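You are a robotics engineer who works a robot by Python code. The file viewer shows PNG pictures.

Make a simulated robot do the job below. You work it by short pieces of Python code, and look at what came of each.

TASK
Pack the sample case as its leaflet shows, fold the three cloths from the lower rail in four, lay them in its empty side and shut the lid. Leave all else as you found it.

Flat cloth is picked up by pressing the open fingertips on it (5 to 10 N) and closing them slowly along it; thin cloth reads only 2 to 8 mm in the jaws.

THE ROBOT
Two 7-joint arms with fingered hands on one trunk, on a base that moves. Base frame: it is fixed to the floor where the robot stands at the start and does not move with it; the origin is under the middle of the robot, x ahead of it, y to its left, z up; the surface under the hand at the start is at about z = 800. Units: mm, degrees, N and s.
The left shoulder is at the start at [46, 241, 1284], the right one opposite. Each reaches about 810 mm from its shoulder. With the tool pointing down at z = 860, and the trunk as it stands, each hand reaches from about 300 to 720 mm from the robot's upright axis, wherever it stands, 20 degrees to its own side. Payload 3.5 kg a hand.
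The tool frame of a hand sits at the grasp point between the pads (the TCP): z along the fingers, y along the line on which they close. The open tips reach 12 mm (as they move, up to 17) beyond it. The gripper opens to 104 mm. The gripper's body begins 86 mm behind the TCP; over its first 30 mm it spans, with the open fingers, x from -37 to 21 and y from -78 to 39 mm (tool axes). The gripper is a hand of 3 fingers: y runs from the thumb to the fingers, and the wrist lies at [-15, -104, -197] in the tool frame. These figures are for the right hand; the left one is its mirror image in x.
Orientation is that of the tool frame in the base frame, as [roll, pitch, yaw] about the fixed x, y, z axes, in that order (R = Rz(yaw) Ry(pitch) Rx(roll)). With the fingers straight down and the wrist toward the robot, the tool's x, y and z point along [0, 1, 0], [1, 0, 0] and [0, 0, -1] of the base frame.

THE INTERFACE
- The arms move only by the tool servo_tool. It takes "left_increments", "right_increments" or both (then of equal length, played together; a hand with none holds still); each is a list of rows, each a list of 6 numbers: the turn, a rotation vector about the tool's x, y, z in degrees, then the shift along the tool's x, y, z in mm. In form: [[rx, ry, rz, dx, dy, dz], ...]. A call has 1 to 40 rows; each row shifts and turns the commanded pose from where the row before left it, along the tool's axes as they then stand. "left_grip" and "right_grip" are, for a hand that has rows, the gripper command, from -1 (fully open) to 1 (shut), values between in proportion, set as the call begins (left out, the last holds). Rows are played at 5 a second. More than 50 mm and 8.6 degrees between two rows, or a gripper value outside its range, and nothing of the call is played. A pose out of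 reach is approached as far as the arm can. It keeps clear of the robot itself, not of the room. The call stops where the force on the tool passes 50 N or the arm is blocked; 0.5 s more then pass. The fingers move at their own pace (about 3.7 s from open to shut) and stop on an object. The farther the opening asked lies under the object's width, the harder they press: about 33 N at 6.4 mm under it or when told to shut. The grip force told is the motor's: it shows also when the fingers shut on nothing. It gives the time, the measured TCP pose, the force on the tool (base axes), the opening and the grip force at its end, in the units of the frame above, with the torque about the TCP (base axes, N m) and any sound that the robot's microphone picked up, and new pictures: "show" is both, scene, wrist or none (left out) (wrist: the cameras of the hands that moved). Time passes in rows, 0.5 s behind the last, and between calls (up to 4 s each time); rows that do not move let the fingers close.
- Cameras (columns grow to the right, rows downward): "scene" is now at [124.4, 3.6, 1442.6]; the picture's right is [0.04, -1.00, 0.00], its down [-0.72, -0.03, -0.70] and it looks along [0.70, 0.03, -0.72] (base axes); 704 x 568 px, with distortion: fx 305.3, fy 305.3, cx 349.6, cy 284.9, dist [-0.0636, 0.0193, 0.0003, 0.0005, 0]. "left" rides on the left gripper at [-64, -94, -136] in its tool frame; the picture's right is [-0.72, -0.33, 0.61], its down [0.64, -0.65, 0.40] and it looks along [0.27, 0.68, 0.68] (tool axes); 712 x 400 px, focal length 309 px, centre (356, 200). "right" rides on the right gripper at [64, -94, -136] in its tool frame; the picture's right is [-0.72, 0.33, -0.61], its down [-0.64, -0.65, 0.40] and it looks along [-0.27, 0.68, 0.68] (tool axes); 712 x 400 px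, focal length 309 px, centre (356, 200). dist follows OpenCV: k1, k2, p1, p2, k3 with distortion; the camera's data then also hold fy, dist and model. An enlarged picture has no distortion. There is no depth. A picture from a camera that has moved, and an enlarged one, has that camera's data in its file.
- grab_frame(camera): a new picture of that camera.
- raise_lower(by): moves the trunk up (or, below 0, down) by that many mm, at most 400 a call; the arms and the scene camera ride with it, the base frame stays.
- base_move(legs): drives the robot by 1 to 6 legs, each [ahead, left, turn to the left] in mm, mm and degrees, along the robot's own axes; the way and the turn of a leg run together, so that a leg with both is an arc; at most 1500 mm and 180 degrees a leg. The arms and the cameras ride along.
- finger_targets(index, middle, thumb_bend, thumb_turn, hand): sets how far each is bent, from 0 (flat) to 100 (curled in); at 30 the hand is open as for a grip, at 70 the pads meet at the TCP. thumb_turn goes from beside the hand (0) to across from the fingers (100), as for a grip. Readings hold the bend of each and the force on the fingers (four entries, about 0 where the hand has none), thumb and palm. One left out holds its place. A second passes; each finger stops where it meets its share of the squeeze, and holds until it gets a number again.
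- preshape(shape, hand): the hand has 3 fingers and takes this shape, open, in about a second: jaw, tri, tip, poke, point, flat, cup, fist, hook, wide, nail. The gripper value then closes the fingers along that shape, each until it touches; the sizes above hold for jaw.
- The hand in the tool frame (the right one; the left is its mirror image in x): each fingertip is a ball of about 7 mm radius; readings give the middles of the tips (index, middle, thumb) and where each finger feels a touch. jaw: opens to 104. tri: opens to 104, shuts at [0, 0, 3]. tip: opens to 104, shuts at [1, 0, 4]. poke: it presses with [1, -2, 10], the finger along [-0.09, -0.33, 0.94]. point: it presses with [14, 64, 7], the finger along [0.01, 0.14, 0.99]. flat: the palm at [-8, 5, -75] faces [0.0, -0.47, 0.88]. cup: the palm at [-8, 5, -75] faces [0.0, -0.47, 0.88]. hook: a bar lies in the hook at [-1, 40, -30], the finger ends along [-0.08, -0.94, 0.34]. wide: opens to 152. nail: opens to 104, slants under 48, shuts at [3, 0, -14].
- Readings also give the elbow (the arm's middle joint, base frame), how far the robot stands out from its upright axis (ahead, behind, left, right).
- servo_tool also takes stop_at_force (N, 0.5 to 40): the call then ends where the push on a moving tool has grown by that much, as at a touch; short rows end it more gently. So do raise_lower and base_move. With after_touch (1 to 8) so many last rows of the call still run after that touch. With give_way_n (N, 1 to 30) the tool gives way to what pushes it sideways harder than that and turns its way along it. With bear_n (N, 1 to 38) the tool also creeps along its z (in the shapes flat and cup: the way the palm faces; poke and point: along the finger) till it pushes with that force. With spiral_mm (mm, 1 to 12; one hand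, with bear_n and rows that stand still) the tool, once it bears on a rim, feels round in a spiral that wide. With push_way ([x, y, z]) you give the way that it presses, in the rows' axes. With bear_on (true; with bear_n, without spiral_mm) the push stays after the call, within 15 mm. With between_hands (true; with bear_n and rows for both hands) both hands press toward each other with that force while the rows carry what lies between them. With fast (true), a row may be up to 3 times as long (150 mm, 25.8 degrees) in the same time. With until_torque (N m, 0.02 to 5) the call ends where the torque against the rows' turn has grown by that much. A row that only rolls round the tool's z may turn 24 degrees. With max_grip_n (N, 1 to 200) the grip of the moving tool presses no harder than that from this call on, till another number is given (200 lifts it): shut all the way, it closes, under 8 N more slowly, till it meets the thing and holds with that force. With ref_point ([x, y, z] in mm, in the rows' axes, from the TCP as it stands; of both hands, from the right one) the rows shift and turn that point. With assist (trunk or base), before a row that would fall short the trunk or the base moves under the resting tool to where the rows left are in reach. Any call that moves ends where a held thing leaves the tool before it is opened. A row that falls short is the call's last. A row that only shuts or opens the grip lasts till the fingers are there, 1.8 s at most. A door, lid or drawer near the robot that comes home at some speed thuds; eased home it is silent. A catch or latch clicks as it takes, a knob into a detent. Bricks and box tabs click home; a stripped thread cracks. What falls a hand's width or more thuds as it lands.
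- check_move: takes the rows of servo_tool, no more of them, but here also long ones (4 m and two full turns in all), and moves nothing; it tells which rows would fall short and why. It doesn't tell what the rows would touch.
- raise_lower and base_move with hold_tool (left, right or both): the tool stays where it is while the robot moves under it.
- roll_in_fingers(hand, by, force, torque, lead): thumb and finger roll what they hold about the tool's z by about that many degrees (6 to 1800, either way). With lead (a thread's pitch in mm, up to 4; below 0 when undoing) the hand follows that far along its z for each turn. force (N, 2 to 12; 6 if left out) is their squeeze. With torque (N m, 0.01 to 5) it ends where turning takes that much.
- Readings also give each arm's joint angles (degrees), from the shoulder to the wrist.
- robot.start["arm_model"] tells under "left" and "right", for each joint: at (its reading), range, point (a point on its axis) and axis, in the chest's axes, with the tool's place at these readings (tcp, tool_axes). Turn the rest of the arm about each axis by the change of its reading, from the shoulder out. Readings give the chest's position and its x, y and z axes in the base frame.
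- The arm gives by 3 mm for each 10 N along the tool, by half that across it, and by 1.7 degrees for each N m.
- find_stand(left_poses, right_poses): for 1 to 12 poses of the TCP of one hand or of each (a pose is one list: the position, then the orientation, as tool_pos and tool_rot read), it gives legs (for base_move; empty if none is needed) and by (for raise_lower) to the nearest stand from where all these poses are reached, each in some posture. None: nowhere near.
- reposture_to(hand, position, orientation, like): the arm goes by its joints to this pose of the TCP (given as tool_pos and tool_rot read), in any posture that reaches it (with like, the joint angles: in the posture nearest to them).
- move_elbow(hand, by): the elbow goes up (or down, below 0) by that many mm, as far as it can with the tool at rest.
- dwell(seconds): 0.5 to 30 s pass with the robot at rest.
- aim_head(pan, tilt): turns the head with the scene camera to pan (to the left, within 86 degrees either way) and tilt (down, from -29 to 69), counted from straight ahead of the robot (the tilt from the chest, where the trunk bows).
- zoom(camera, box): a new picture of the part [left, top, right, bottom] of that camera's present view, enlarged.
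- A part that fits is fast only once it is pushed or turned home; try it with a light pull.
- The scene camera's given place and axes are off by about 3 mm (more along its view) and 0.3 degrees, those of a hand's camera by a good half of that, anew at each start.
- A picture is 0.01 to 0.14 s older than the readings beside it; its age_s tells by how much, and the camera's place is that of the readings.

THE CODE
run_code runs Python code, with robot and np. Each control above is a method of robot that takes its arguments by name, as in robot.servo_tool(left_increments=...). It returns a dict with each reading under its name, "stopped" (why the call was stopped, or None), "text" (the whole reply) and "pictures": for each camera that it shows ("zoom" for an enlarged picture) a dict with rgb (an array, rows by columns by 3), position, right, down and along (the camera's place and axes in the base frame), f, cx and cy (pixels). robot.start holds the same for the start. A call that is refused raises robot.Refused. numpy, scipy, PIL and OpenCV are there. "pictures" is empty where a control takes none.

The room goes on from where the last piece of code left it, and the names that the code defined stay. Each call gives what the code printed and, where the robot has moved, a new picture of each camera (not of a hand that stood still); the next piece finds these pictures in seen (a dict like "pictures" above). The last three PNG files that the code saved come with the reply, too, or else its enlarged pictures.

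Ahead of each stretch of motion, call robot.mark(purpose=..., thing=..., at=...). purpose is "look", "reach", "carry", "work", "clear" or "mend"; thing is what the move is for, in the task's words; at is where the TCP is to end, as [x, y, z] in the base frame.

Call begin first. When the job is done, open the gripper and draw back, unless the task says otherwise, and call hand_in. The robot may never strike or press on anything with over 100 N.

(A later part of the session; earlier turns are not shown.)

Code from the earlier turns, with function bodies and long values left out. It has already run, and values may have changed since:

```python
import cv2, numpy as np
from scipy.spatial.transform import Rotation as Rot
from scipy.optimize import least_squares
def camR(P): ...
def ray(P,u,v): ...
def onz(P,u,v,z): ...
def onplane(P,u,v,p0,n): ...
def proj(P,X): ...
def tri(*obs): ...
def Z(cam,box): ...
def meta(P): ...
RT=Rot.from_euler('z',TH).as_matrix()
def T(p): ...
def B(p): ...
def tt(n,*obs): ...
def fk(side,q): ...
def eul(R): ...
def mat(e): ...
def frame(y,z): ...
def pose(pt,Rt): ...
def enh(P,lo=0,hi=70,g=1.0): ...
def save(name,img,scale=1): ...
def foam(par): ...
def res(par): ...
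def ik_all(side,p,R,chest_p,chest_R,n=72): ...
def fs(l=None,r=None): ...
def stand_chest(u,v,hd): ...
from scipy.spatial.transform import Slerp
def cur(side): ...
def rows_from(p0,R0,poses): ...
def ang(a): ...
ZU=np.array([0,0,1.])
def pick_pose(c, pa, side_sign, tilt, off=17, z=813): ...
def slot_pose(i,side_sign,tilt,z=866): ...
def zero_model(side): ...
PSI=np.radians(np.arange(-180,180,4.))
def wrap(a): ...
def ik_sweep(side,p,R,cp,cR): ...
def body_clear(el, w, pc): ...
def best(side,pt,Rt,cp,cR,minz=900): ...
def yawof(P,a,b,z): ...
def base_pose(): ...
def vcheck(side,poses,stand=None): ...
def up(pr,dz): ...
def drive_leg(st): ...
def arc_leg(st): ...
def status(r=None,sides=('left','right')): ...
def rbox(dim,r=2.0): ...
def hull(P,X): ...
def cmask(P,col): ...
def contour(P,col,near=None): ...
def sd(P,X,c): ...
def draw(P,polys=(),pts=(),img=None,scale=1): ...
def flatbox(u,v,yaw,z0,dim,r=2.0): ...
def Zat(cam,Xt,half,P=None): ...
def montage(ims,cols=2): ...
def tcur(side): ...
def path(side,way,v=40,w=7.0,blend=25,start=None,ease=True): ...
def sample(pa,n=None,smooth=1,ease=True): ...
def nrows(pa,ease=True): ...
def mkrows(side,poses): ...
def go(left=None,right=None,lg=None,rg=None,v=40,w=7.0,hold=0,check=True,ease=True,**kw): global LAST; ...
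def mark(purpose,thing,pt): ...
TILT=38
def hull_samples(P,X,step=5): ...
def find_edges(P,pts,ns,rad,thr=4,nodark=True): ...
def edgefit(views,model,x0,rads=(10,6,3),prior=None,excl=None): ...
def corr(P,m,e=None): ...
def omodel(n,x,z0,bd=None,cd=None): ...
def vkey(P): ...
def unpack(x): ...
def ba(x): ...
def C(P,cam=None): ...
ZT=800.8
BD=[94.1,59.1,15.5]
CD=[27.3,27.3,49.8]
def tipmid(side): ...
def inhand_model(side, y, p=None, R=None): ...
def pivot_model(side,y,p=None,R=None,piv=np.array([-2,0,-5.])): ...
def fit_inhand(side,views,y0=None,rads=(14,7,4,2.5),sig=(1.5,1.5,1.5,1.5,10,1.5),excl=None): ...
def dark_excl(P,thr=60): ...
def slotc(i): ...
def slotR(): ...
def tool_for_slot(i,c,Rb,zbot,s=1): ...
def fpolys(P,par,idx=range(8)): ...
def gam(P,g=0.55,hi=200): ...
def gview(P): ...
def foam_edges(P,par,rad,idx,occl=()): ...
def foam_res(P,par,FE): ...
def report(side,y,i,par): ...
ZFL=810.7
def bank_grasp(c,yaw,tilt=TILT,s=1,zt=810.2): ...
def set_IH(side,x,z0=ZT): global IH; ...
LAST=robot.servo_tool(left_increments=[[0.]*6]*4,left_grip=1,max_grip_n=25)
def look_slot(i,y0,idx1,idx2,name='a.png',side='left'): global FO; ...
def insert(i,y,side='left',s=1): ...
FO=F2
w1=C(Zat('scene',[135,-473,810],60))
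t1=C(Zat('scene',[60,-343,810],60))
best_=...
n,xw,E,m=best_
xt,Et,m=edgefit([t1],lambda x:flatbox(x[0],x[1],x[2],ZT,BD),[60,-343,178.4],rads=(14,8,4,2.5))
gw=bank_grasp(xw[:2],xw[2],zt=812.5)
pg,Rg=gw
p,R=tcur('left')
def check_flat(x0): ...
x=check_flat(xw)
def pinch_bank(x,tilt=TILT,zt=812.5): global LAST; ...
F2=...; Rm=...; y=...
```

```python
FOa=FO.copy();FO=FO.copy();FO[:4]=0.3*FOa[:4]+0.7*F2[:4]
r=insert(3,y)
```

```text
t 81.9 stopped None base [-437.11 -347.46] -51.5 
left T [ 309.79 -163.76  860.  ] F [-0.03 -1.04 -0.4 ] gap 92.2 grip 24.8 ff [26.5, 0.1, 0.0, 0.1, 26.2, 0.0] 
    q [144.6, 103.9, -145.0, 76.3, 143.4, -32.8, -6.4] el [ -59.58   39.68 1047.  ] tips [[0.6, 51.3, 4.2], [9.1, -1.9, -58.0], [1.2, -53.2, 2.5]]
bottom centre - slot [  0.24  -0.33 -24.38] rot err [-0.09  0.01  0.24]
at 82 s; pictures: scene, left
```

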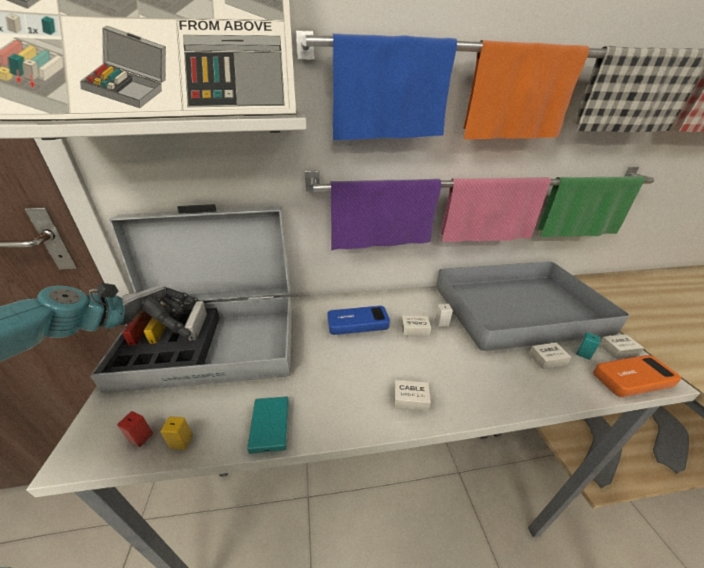

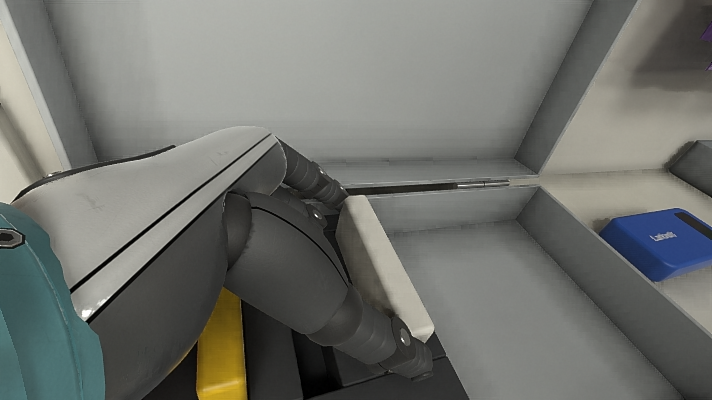

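```python
p,R=tcur('left');mark('clear','white power bank',p+[0,15,45])
LAST=robot.servo_tool(left_increments=[[0.]*6]*2,left_grip=-1)
go(left=[(p+[0,4,20],R,10),(p+[-8,8,50],R,25)],ease=False);status(sides=['left'])
def chest(): return np.array(LAST['chest position']),np.array(LAST['chest axes']).T
def postures(side,pt,Rt,step=2):
    o=ik_sweep(side,B(pt),RT@Rt,*chest())
    if o is None: print('out of reach');return
    Q,mar,el,w=o;cp,cR=chest();ew=T(el@cR.T+cp);bc=body_clear(el,w,None);print('wrist',T(cR@w+cp))
    for i in range(4):
        for j in range(0,len(PSI),step):
            if mar[i,j]>0 and bc[j]>-10: print(i,round(np.degrees(PSI[j])),np.round(Q[i,j]).astype(int),np.round(ew[j]).astype(int),round(bc[j]))
gt=bank_grasp([60,-343.2],178.4,tilt=45,zt=812.5);postures('left',*gt,step=3)
```

```text
t 85.9 stopped None base [-437.2  -347.48] -51.5 
left T [ 301.41 -154.34  909.7 ] F [ 0.34 -1.25 -2.  ] gap 95.9 grip 0.0 ff [0.0, 0.1, 0.0, 0.0, 0.0, 0.0] 
    q [133.4, 106.6, -125.1, 81.4, 131.3, -38.1, 6.3] el [ -76.08   50.72 1055.  ] tips [[-0.6, 57.2, 2.9], [8.9, -4.5, -47.2], [0.2, -60.3, 1.2]]
wrist [ -47.41 -486.89  962.71]
0 0 [  21   -8  -19  118  -70 -114    0] [-187 -297  812] 0
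0 120 [ 109   27 -126  118   70 -113  113] [  78 -289 1115] 155
0 132 [ 117   20 -136  118   77 -103  116] [  66 -316 1154] 151
0 144 [ 124   12 -145  118   83  -92  118] [  45 -346 1186] 143
1 120 [ 109   27 -126  118 -110  113  -67] [  78 -289 1115] 155
1 132 [ 117   20 -136  118 -103  103  -64] [  66 -316 1154] 151
1 144 [ 124   12 -145  118  -97   92  -62] [  45 -346 1186] 143
at 86 s; pictures: scene, left
```

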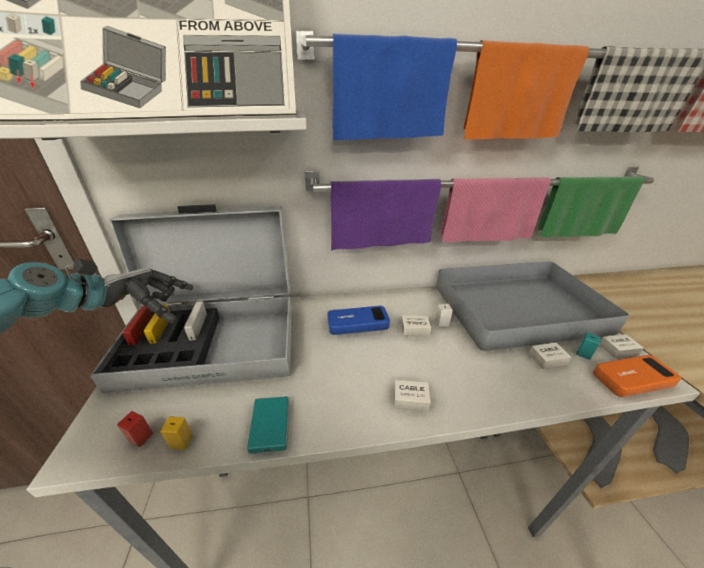

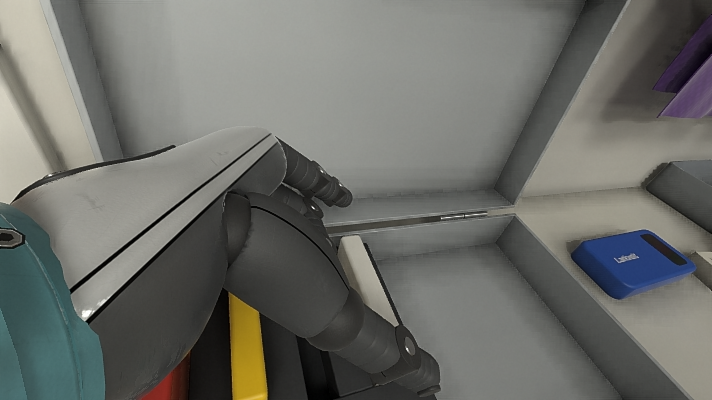

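```python
pg,Rg=gt;p,R=tcur('left');Rm=Slerp([0,1],Rot.from_matrix([R,Rg]))([0.15,0.7]).as_matrix()
mark('reach','teal power bank',pg)
go(left=[(p+[-45,-20,25],Rm[0]),([130,-320,925],Rm[1]),(pg-Rg[:,2]*25+[0,0,45],Rg),(pg-Rg[:,2]*22+[0,0,5],Rg,20)],lg=-1);status(sides=['left']);print(tcur('left')[0]-(pg-Rg[:,2]*22+[0,0,5]))
x=check_flat([60,-343.2,178.4])
```

```text
t 90.1 stopped None base [-437.11 -347.46] -51.5 
left T [  58.79 -376.74  834.5 ] F [-2.36  3.71  1.3 ] gap 95.9 grip 0.0 ff [0.1, 0.0, 0.0, 0.1, 0.0, 0.1] 
    q [118.6, 20.1, -132.3, 117.6, 78.8, -105.7, 113.7] el [  63.75 -316.39 1162.  ] tips [[-0.6, 57.2, 2.9], [8.9, -4.5, -47.2], [0.2, -60.3, 1.2]]
[-1.27 -0.17  1.44]
[  60.78 -343.17  178.23  800.2 ] 0.23225369318926425
at 90 s; pictures: scene, left, a.png
```

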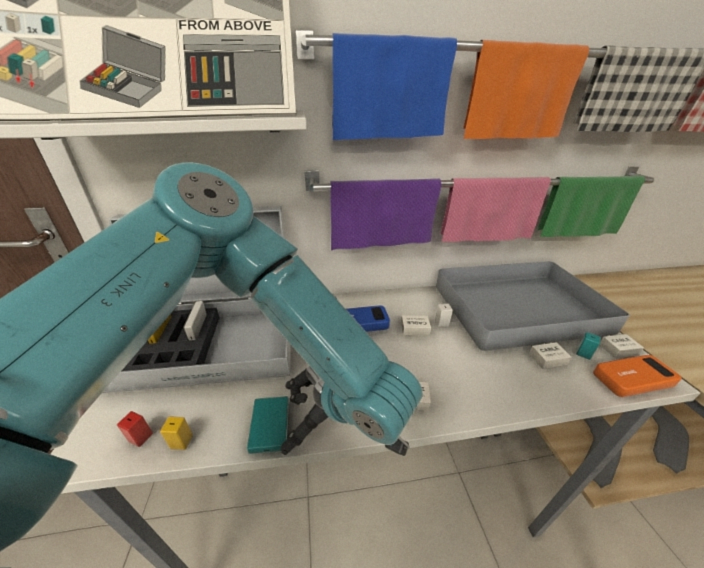

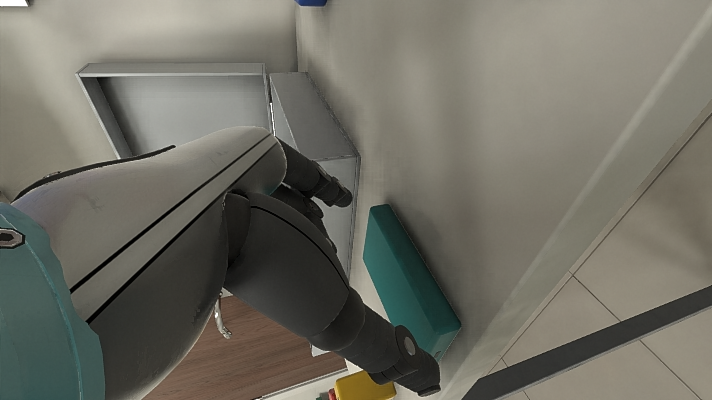

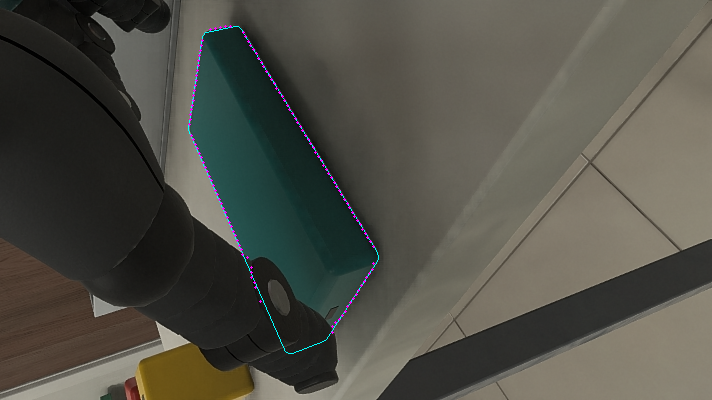

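```python
if pinch_bank(x,tilt=45,zt=812.8):
    y0=np.array([0.5,0,2.,0.3,0.7,-0.5]);_,c,Rb=pivot_model('left',y0);ph,Rh=tool_for_slot(2,c,Rb,845)
    p1,R1_=tcur('left');Rm=Slerp([0,1],Rot.from_matrix([R1_,Rh]))([0.1,0.55,0.97]).as_matrix()
    mark('carry','teal power bank',ph)
    go(left=[(p1+[0,0,15],R1_,12),(p1+[0,0,80],Rm[0],35),([160,-270,950],Rm[1]),([290,-135,955],Rm[2]),(ph+[-2,0,42],Rh,25),(ph,Rh,12)],hold=1);status(sides=['left'])
    y,F2=look_slot(2,y0,[2,6,7],[4,5,6,7])
```

```text
t 95.5 stopped None base [-437.11 -347.46] -51.5 
left T [  61.88 -361.48  815.1 ] F [-0.94  3.06  5.7 ] gap 93.4 grip 25.3 ff [26.9, 0.1, 0.0, 0.0, 27.2, 0.0] 
    q [116.2, 21.1, -134.7, 118.3, 75.5, -104.9, 115.6] el [  68.74 -311.92 1149.  ] tips [[0.1, 48.9, 5.1], [9.3, -3.9, -57.0], [0.2, -56.6, 2.1]]
[[-0.6, 44.2, 1.1], None, [-1.4, -50.9, 0.5]]
STOP stopped in row 5 (left hand): the held thing left the tool; the commanded pose is now the measured one
t 96.8 stopped stopped in row 5 (left hand): the held thing left the tool; the commanded pose is now the measured one base [-437.11 -347.46] -51.5 
left T [  69.36 -354.36  892.8 ] F [-1.87  2.29  0.7 ] gap 0.0 grip 0.1 ff [0.1, 0.0, 0.0, 0.0, 0.0, 0.0] 
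    q [130.2, 34.5, -129.5, 130.3, 76.9, -104.3, 112.7] el [  67.98 -233.33 1209.  ] tips [[-0.5, 5.8, 3.8], [8.4, -4.2, -47.3], [-0.3, -10.5, 2.5]]
foam shift [-1.84  0.05 -2.17] -0.1139238535087852 scene [ 0.04  2.59 -0.26 -0.01  0.05  0.04] 0.09173540463649171 5 16
[-3.56 -3.48 -9.97  1.79 -3.86  0.14] 0.6843488264780788 [40, 0]
bottom centre - slot [-242.41 -190.48   47.03] rot err [75.05  1.17 -1.89]
at 97 s; pictures: scene, left, a.png
```

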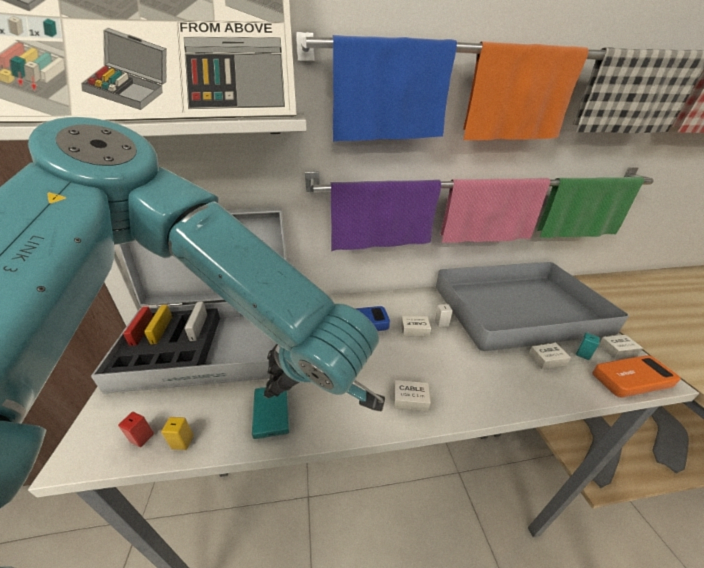

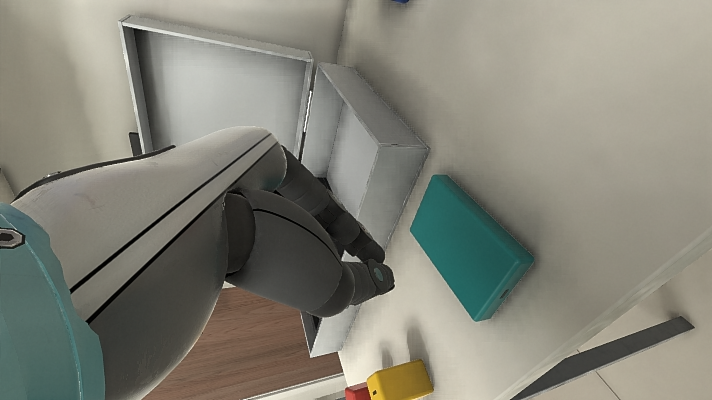

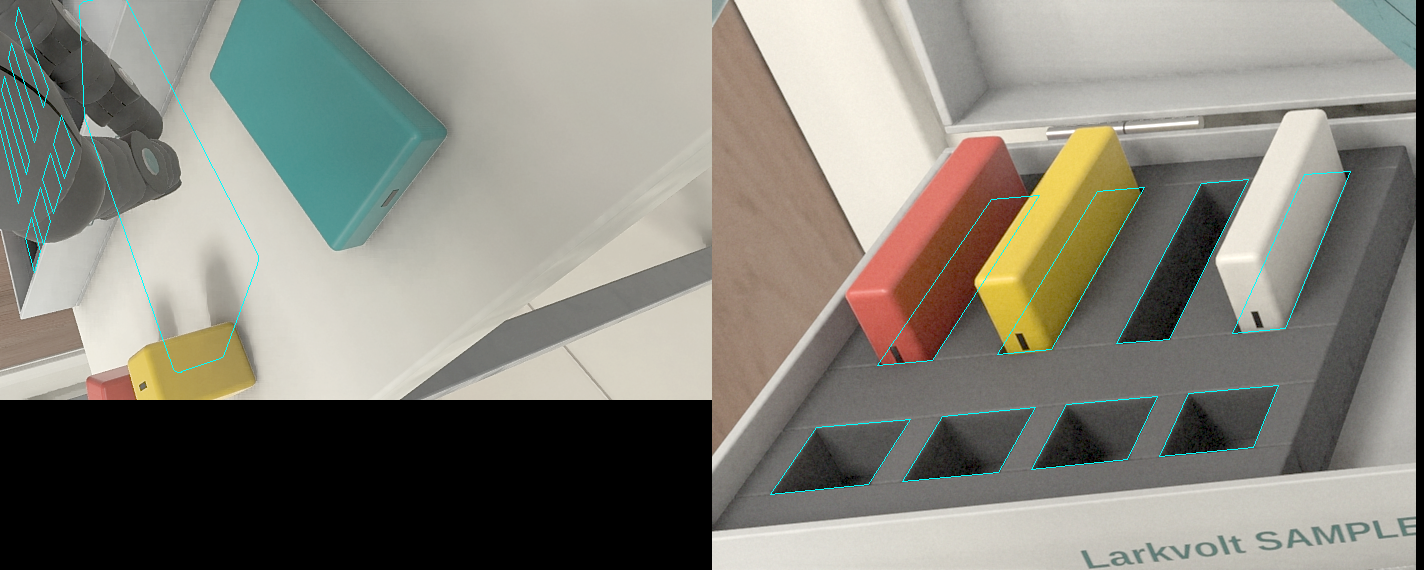

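```python
b1=C(Z('left',[340,150,640,340]),'left');b2=C(Zat('scene',[85,-343,810],70))
c1=contour(b1,'teal')
x0=least_squares(lambda x:sd(b1,flatbox(x[0],x[1],x[2],800.3,BD),c1),[85,-343,178],loss='cauchy',f_scale=2).x;print(x0)
x,E,m=edgefit([b1],lambda x:flatbox(x[0],x[1],x[2],x[3],BD),list(x0)+[800.3],rads=(6,4,2.5));print(x,m)
x2,E2,m=edgefit([b2],lambda x:flatbox(x[0],x[1],x[2],800.8,BD),x0,rads=(10,5,2.5));print(x2,m)
save('a.png',montage([draw(b1,[hull(b1,flatbox(*x,BD))[0]],E),draw(b2,[hull(b2,flatbox(*x2,800.8,BD))[0]],E2)]))
print(LAST['robot x, y, heading'],LAST['chest position'],LAST['trunk travel left (down, up)'])
```

```text
[  87.44 -343.46  183.01]
[  87.42 -343.33  182.96  800.1 ] 0.1323951415033946
[  84.95 -343.57  183.08] 0.3756798110764521
[56.7, -121.8, -51.5] [104.8, -185.6, 1108.5] [-202.0, 552.0]
at 97 s; pictures: a.png
```

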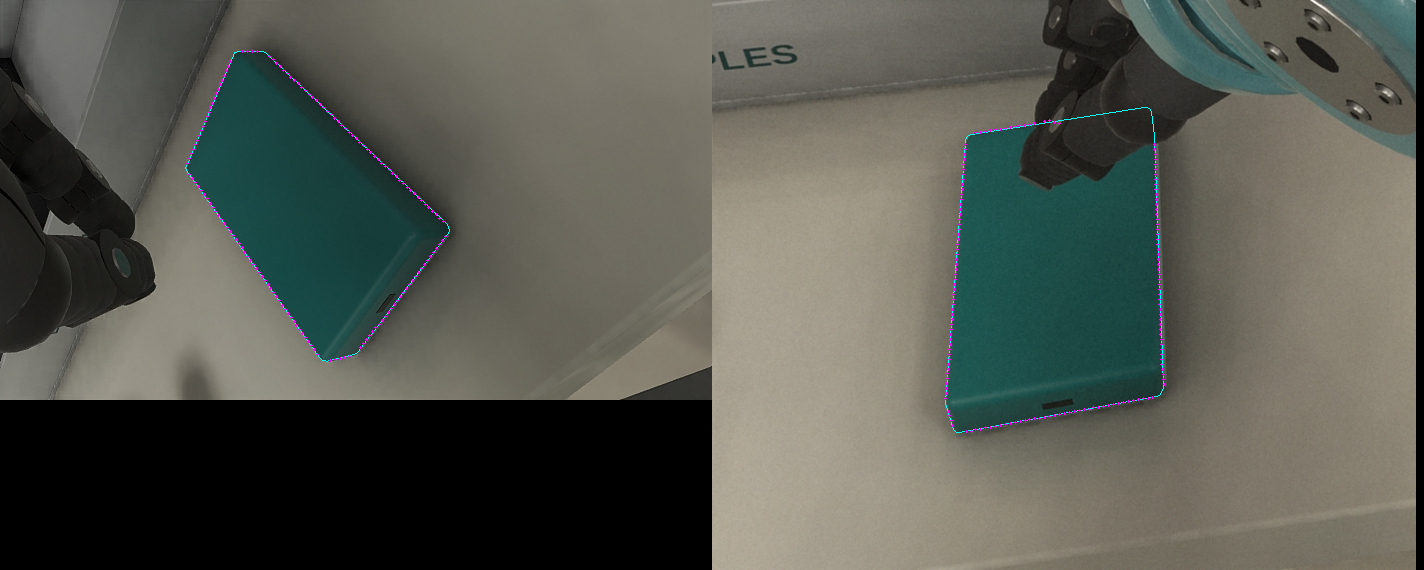

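```python
pg,Rg=bank_grasp(x[:2],x[2],tilt=43,zt=811.0)
mark('mend','teal power bank',pg)
go(left=[(pg-Rg[:,2]*22+[0,0,6],Rg,6)],lg=-1,hold=3);status(sides=['left'])
if LAST['left_fingertips'][0][1]>56:
    go(left=[(pg,Rg,8)],stop_at_force=5,hold=1);status(sides=['left']);print(tcur('left')[0]-pg)
```

```text
t 100.2 stopped None base [-437.11 -347.46] -51.5 
left T [  89.88 -375.91  832.9 ] F [-2.38  3.39  1.1 ] gap 100.6 grip 0.1 ff [0.1, 0.0, 0.1, 0.0, 0.1, 0.0] 
    q [117.5, 23.7, -132.1, 111.2, 77.0, -104.7, 109.3] el [  70.14 -298.06 1158.  ] tips [[0.2, 57.6, 2.9], [8.4, -4.2, -47.3], [0.7, -59.7, 1.3]]
t 101.9 stopped None base [-437.11 -347.46] -51.5 
left T [  89.94 -360.96  811.3 ] F [-1.21  2.16  2.7 ] gap 100.6 grip 0.0 ff [0.7, 0.0, 0.0, 0.0, 0.1, 0.0] 
    q [115.6, 24.6, -134.8, 112.2, 74.5, -102.6, 111.6] el [  73.18 -294.01 1148.  ] tips [[0.2, 57.6, 2.9], [8.4, -4.2, -47.3], [0.7, -59.7, 1.3]]
[0.6  0.09 0.3 ]
at 102 s; pictures: scene, left
```

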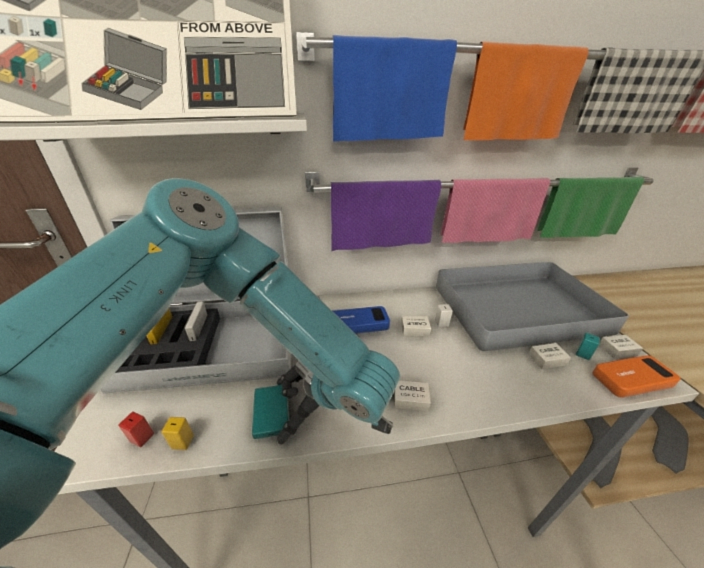

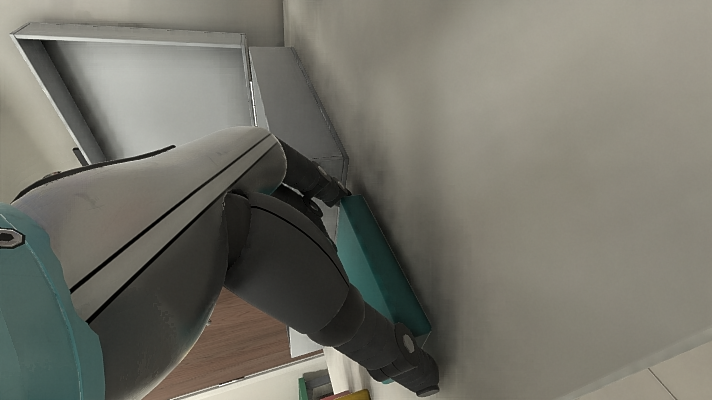

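```python
print(LAST.get('left_touch'))
LAST=robot.servo_tool(left_increments=[[0.]*6]*4,left_grip=1,max_grip_n=25);status(sides=['left']);print(LAST['left_touch'])
```

```text
[[-3.6, 45.4, -8.2], None, None]
t 103.5 stopped None base [-437.11 -347.46] -51.5 
left T [  90.1  -360.81  811.9 ] F [-1.08  2.81  4.3 ] gap 93.2 grip 25.1 ff [24.8, 0.0, 0.0, 0.0, 23.2, 0.0] 
    q [115.7, 24.6, -134.8, 112.2, 74.6, -102.6, 111.6] el [  73.18 -294.01 1148.  ] tips [[0.3, 50.7, 4.0], [8.7, -2.0, -57.1], [0.4, -54.4, 3.2]]
[[-0.6, 47.2, -4.0], None, [-1.3, -48.3, -3.8]]
at 104 s; pictures: scene, left
```

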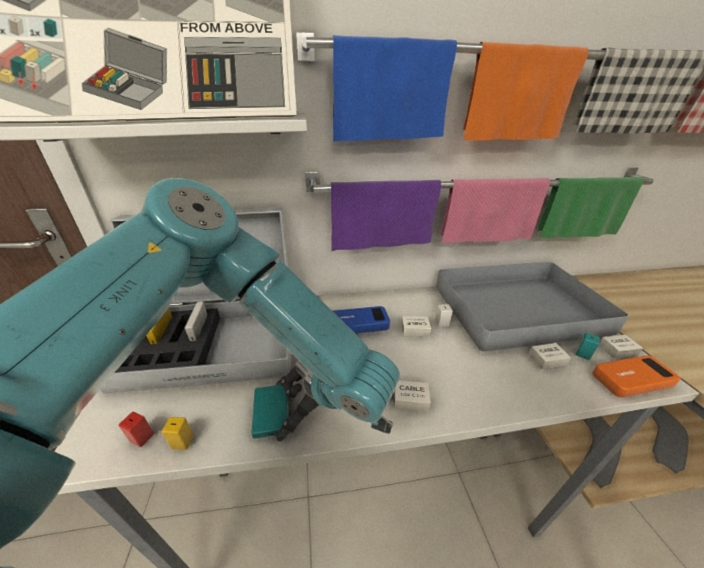

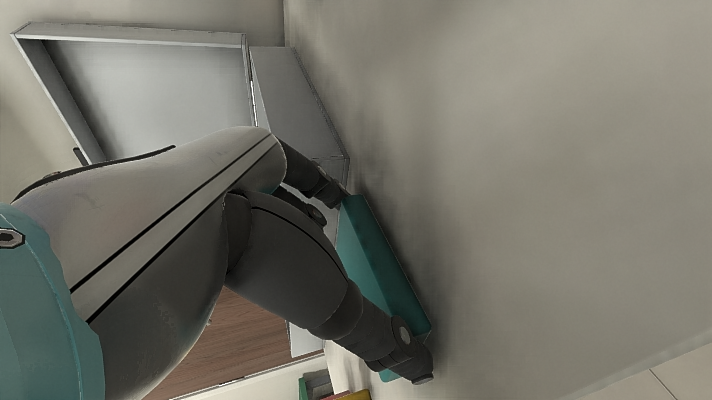

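```python
set_IH('left',x,800.1)
y0=np.array([0.3,0,1.5,0.3,0.7,-0.5]);_,c,Rb=pivot_model('left',y0);ph,Rh=tool_for_slot(2,c,Rb,845)
p1,R1_=tcur('left');Rm=Slerp([0,1],Rot.from_matrix([R1_,Rh]))([0.05,0.55,0.97]).as_matrix()
mark('carry','teal power bank',ph)
r=go(left=[(p1+[0,0,12],R1_,6),(p1+[-5,0,85],Rm[0],25),([160,-270,950],Rm[1]),([290,-135,955],Rm[2]),(ph+[-2,0,42],Rh,25),(ph,Rh,12)],hold=1);status(sides=['left'])
if r and not r['stopped']: y,F2=look_slot(2,y0,[2,6,7],[4,5,6,7])
```

```text
t 108.5 stopped None base [-437.11 -347.46] -51.5 
left T [ 308.67 -121.77  891.1 ] F [-0.03 -1.04 -3.  ] gap 92.3 grip 25.2 ff [25.4, 0.1, 0.1, 0.0, 25.1, 0.1] 
    q [145.0, 108.5, -132.1, 75.3, 124.4, -43.4, 2.9] el [ -75.99   46.6  1038.  ] tips [[0.3, 50.7, 4.0], [9.1, -2.1, -59.5], [0.1, -54.5, 3.1]]
foam shift [-0.43 -0.38  0.89] -0.20399438436831652 scene [ 0.18 -0.08 -0.16 -0.01  0.06 -0.03] 0.0734894336530695 3 16
[-0.2  -0.23  0.86  0.24  0.54  0.02] 0.31157459467062054 [110, 112]
bottom centre - slot [-0.46  1.64  7.28] rot err [-0.27 -0.33 -0.02]
at 108 s; pictures: scene, left, a.png
```

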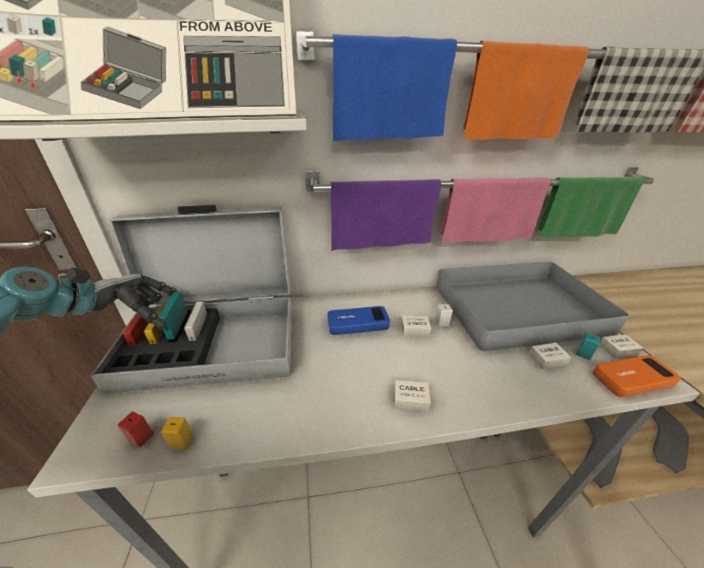

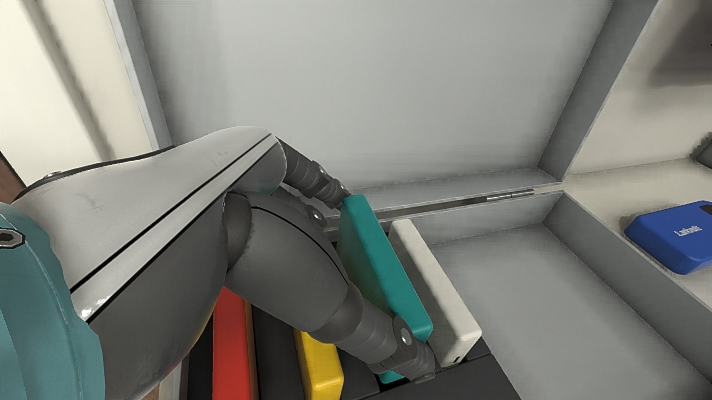

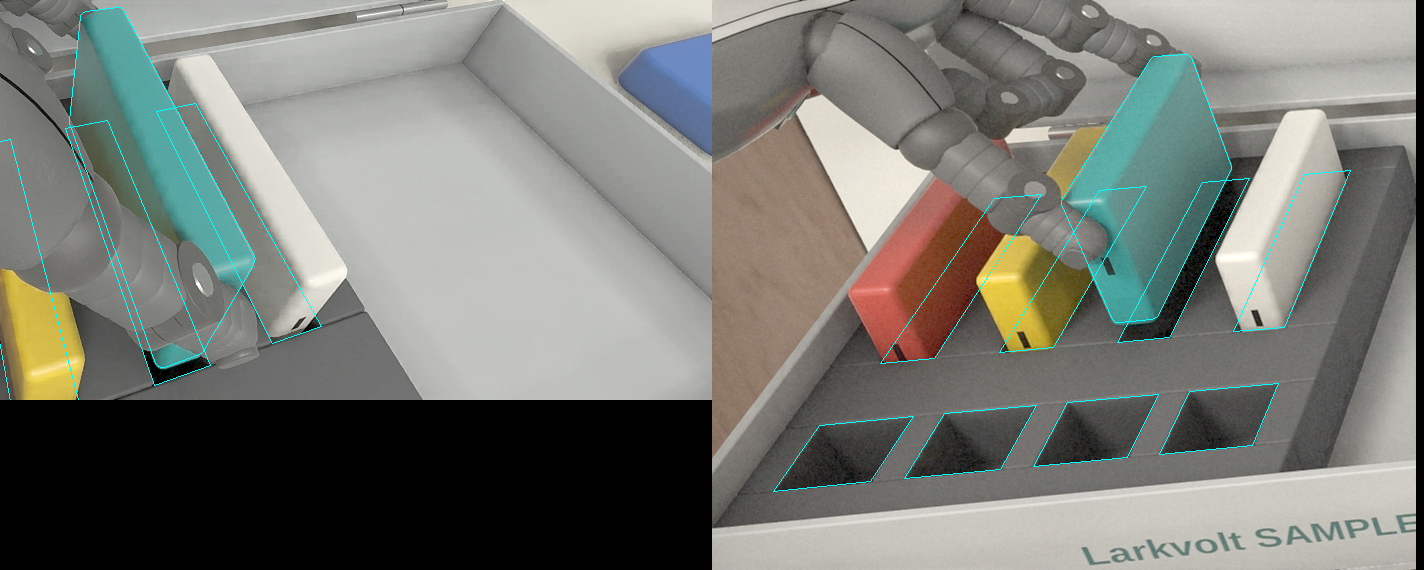

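```python
FOa=FO.copy();FO=FO.copy();FO[:4]=0.4*FOa[:4]+0.6*F2[:4]
_,c,Rb=pivot_model('left',y);pa,Ra=tool_for_slot(2,c,Rb,839.5);pb,_=tool_for_slot(2,c,Rb,ZFL+3)
r=go(left=[(pa,Ra,3),(pb,Ra,4.5)],stop_at_force=4,ease=False);status(sides=['left']);report('left',y,2,FO)
```

```text
STOP stopped in row 8 (left hand): the force on the tool changed by as much as was asked; the commanded pose now lies on the row's line, as far along as the tool got
t 110.9 stopped stopped in row 8 (left hand): the force on the tool changed by as much as was asked; the commanded pose now lies on the row's line, as far along as the tool got base [-437.11 -347.46] -51.5 
left T [ 310.27 -123.82  864.8 ] F [ 0.   -1.14 -0.3 ] gap 92.2 grip 25.0 ff [25.3, 1.8, 0.1, 0.0, 24.9, 0.0] 
    q [144.4, 106.8, -138.5, 73.3, 132.9, -38.9, -4.2] el [ -70.11   44.06 1041.  ] tips [[0.3, 50.7, 4.0], [9.3, -2.9, -58.8], [0.1, -54.5, 3.1]]
bottom centre - slot [  1.02  -0.49 -18.67] rot err [-0.17 -0.53  0.22]
at 111 s; pictures: scene, left
```

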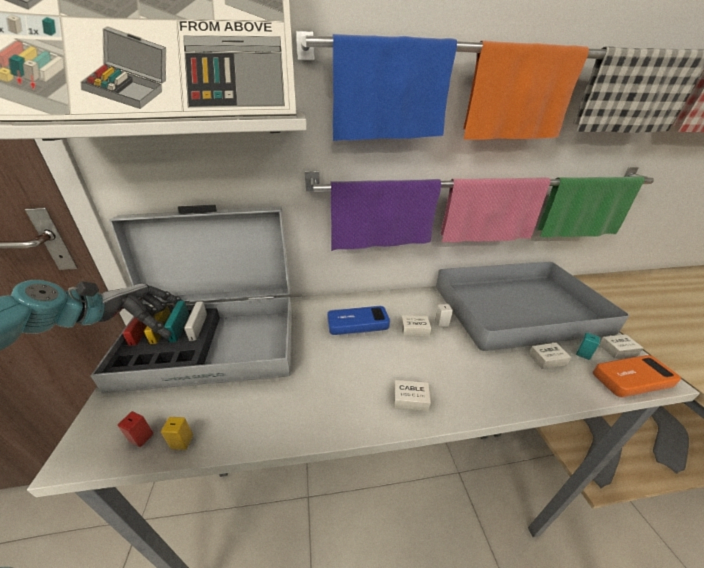

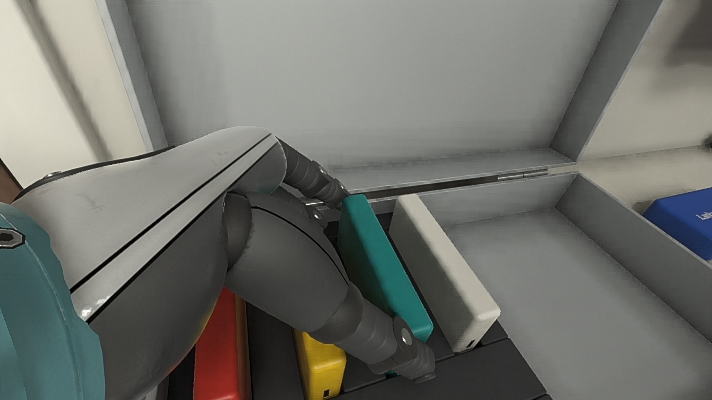

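```python
p,R=tcur('left');mark('clear','teal power bank',p+[-8,10,50])
go(left=[(p+[0,0,2.5],R,1.0)],lg=-1,ease=False,hold=1)
go(left=[(p+[0,4,20],R,10),(p+[-10,10,55],R,25)],ease=False);status(sides=['left'])
c_w=C(Zat('scene',[272,-738,825],45));c_t=C(Zat('scene',[118,-1000,825],50));zz=C(Zat('scene',[280,-100,860],85));c_r=C(Zat('scene',[55,-165,825],70))
save('a.png',montage([c_w['rgb'],c_t['rgb'],zz['rgb'],c_r['rgb']]))
```

```text
t 118.3 stopped None base [-437.11 -347.46] -51.5 
left T [ 300.06 -113.03  920.5 ] F [ 0.22 -1.18 -2.  ] gap 98.5 grip 0.0 ff [0.1, 0.0, 0.0, 0.0, 0.0, 0.0] 
    q [135.3, 109.2, -119.9, 78.3, 123.2, -45.8, 6.4] el [ -86.61   55.1  1050.  ] tips [[0.3, 58.0, 3.1], [9.2, -4.5, -47.6], [0.2, -60.1, 1.9]]
at 118 s; pictures: scene, left, a.png
```

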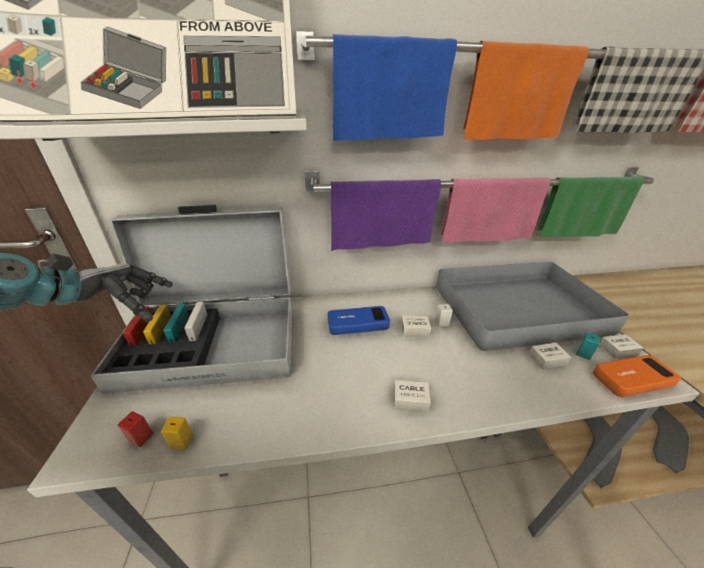

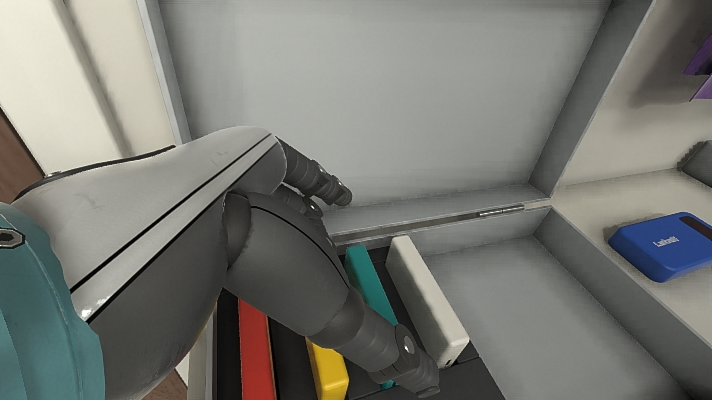

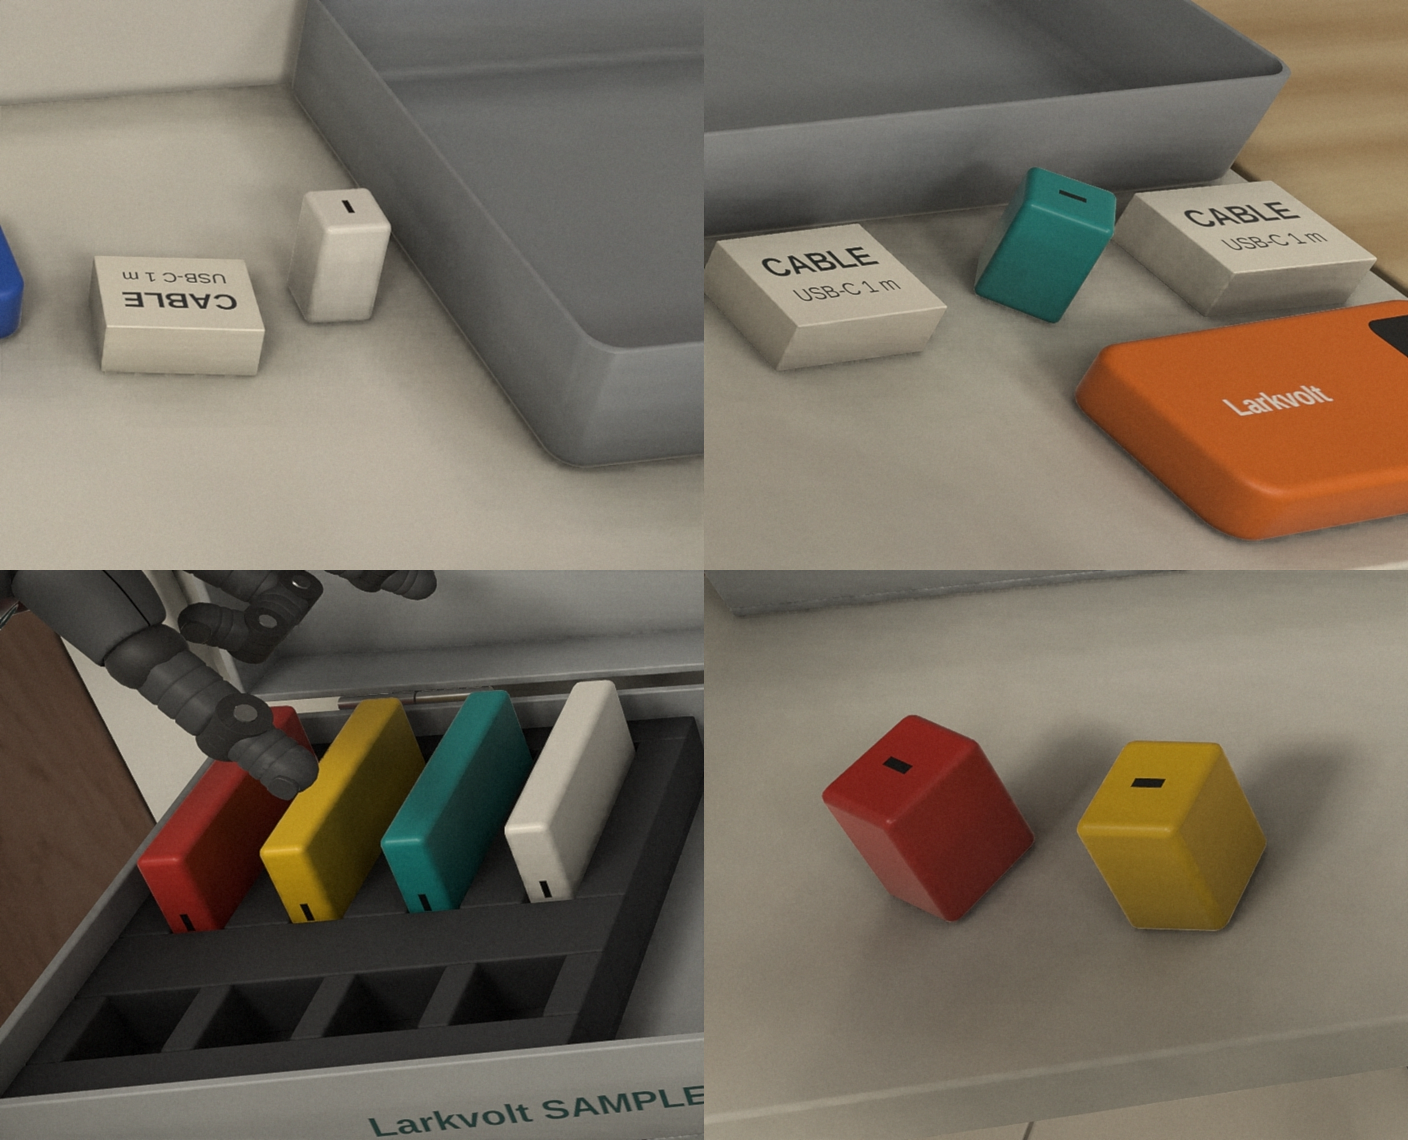

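```python
def fit_ch(P,port,a,b,z0=ZT):
    c=T(onz(P,*port,z0+CD[2]));d=T(onz(P,*b,z0+CD[2]))-T(onz(P,*a,z0+CD[2]));yaw=np.degrees(np.arctan2(d[1],d[0]))
    x,E,m=edgefit([P],lambda x:flatbox(x[0],x[1],x[2],z0,CD),[c[0],c[1],yaw],rads=(8,4,2.5));print(c,yaw,x,m);return x
CH={}
CH['white']=fit_ch(c_w,(348,207),(350,214),(346,200));CH['teal']=fit_ch(c_t,(368,196),(355,193),(382,200))
CH['red']=fit_ch(c_r,(193,195),(183,189),(204,201));CH['yellow']=fit_ch(c_r,(444,213),(429,213),(460,213))
for n,p in dict(trayFLtop=(600,348),trayFLbot=(560,465),cab2a=(264,318),cab2b=(246,260)).items(): print(n,[T(onz(c_w,*p,z)) for z in (800,822,850,860)])
def chest_model(dz):
    # dz: height above the present low stand
    t=dz/180;x=79.3+(26.1-79.3)*t;a=np.radians(12.79+(4.16-12.79)*t)
    return np.array([x,0,1105.8+dz]),Rot.from_euler('y',a).as_matrix()
def stand_chest(u,v,hd,dz=0):
    Rz=Rot.from_euler('z',hd,degrees=True).as_matrix();p,R=chest_model(dz)
    return B([u,v,0])+Rz@p,Rz@R
def down(yaw,lean=0,pitch=0):
    # closing axis (thumb->fingers) at yaw; lean>0: wrist to the left of it; pitch>0: fingers point more forward
    y=ang(yaw);l=np.cross(ZU,y);R=frame(y,-(ZU*np.cos(np.radians(lean))+l*np.sin(np.radians(lean))))
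    return Rot.from_rotvec(-l*np.radians(pitch)).as_matrix()@R
def pock(i): return T(foam(FO)[4+i].mean(0))
print(pock(0),pock(3))
PL={'r':([*CH['red'][:2],845],down(CH['red'][2]+90)),'p1':([*pock(0)[:2],856],down(0)),'y':([*CH['yellow'][:2],845],down(CH['yellow'][2]+90)),'p2':([*pock(1)[:2],856],down(0))}
PR={'w':([*CH['white'][:2],845],down(CH['white'][2])),'p4':([*pock(3)[:2],856],down(90)),'t':([*CH['teal'][:2],845],down(CH['teal'][2]+90,-15)),'p3':([*pock(2)[:2],856],down(0,-15))}
resu=[]
for dz in (100,140,180):
 for u in (-290,-330):
  for v in range(-500,-299,50):
    for hd in (-15,-5,5):
        cp,cR=stand_chest(u,v,hd,dz);sc={k:best('left',*x,cp,cR)[0] for k,x in PL.items()};sc.update({k:best('right',*x,cp,cR)[0] for k,x in PR.items()})
        resu.append((min(sc.values()),dz,u,v,hd,{k:round(x) for k,x in sc.items()}))
resu.sort(key=lambda a:-a[0])
for x in resu[:10]: print(x[1:])
```

```text
[ 278.29 -743.61  850.6 ] -13.858903457923018 [ 278.29 -743.58   -2.62] 0.29634617906936
[  128.3  -1017.22   850.6 ] -125.13209905562687 [  128.24 -1017.17  -134.52] 0.160933744522481
[  62.07 -130.57  850.6 ] -122.3161469714857 [  61.97 -130.62 -117.81] 0.4712008966430403
[  46.44 -201.27  850.6 ] -98.21712202323737 [  46.2  -201.27  -99.98] 0.3909122890858612
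trayFLtop [array([ 235.83, -843.  ,  800.  ]), array([ 213.01, -824.17,  822.  ]), array([ 183.97, -800.21,  850.  ]), array([ 173.6 , -791.65,  860.  ])]
trayFLbot [array([ 175.95, -792.91,  800.  ]), array([ 155.88, -776.37,  822.  ]), array([ 130.32, -755.33,  850.  ]), array([ 121.2 , -747.81,  860.  ])]
cab2a [array([ 273.13, -713.79,  800.  ]), array([ 248.61, -700.87,  822.  ]), array([ 217.4 , -684.44,  850.  ]), array([ 206.25, -678.56,  860.  ])]
cab2b [array([ 311.39, -720.4 ,  800.  ]), array([ 285.11, -707.18,  822.  ]), array([ 251.68, -690.36,  850.  ]), array([ 239.73, -684.35,  860.  ])]
[213.75 -45.34 835.86] [ 213.1  -168.95  835.86]
(140, -330, -350, 5, {'r': 37, 'p1': 45, 'y': 32, 'p2': 42, 'w': 57, 'p4': 35, 't': 43, 'p3': 28})
(100, -330, -300, 5, {'r': 30, 'p1': 44, 'y': 28, 'p2': 39, 'w': 58, 'p4': 51, 't': 29, 'p3': 41})
(140, -290, -300, 5, {'r': 28, 'p1': 48, 'y': 27, 'p2': 43, 'w': 56, 'p4': 51, 't': 28, 'p3': 39})
(180, -290, -350, 5, {'r': 37, 'p1': 48, 'y': 32, 'p2': 45, 'w': 56, 'p4': 36, 't': 41, 'p3': 26})
(100, -330, -350, 5, {'r': 30, 'p1': 49, 'y': 24, 'p2': 45, 'w': 50, 'p4': 42, 't': 50, 'p3': 31})
(140, -290, -350, 5, {'r': 29, 'p1': 53, 'y': 24, 'p2': 49, 'w': 48, 'p4': 41, 't': 49, 'p3': 29})
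(140, -330, -300, -5, {'r': 28, 'p1': 57, 'y': 26, 'p2': 52, 'w': 51, 'p4': 26, 't': 21, 'p3': 24})
(100, -330, -400, 5, {'r': 32, 'p1': 53, 'y': 23, 'p2': 50, 'w': 44, 'p4': 31, 't': 48, 'p3': 21})
(100, -290, -300, 5, {'r': 21, 'p1': 50, 'y': 20, 'p2': 45, 'w': 49, 'p4': 54, 't': 36, 'p3': 40})
(140, -290, -300, -5, {'r': 20, 'p1': 48, 'y': 19, 'p2': 48, 'w': 61, 'p4': 34, 't': 32, 'p3': 26})
at 118 s; pictures: none, as the robot has not moved
```

```python
S7=C(robot.grab_frame(camera='scene')['pictures']['scene'],'scene')
k1=C(Z('scene',[295,150,455,279]),'scene');k2=C(Z('scene',[430,150,570,263]),'scene');k3=C(Z('scene',[530,150,670,263]),'scene');k4=C(Z('scene',[280,15,500,192]),'scene')
Ri=down(-10,25,0)
print(vcheck('left',[([170,-110,940],Ri)]))
for t in (0,0.25,0.5,0.75,1):
    cp,cR=stand_chest(-437+107*t,-347,-51.5+56.5*t,140);print(t,best('left',[170,-110,940],Ri,cp,cR))
mark('reach','red charger',[170,-110,940])
go(left=[([170,-110,940],Ri)]);status(sides=['left'])
```

```text
every row is in reach
0 (np.float64(40.623167788700485), array([-17.69,  39.02,  50.38, 103.38,  68.05, -72.22,   7.47]), array([-184.13,   22.62, 1034.71]))
0.25 (np.float64(40.032581893493784), array([  2.44,  40.55,  25.41, 103.97,  61.09, -74.02,  11.89]), array([-178.08,   40.08, 1021.41]))
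0.5 (np.float64(43.94294646824767), array([ 21.9 ,  40.88,  -3.11, 100.06,  59.41, -70.39,  16.22]), array([-176.63,   65.07, 1031.21]))
0.75 (np.float64(51.3667440897912), array([ 43.78,  39.06, -35.61,  92.63,  63.9 , -61.63,  20.25]), array([-176.99,   92.44, 1064.43]))
1 (np.float64(55.72455706561854), array([ 79.27,  32.72, -89.03,  82.54,  86.89, -37.31,  23.44]), array([-165.52,  118.3 , 1166.35]))
t 119.7 stopped None base [-437.11 -347.46] -51.5 
left T [ 169.83 -110.71  939.3 ] F [ 1.15 -0.41 -0.9 ] gap 98.5 grip 0.1 ff [0.0, 0.1, 0.0, 0.0, 0.0, 0.0] 
    q [119.7, 126.1, -95.2, 113.0, 96.5, -59.9, 19.6] el [-179.42   83.62 1057.  ] tips [[0.3, 58.0, 3.1], [9.2, -4.5, -47.6], [0.2, -60.1, 1.9]]
at 120 s; pictures: scene, left, 235_zoom.png, 236_zoom.png, 237_zoom.png
```

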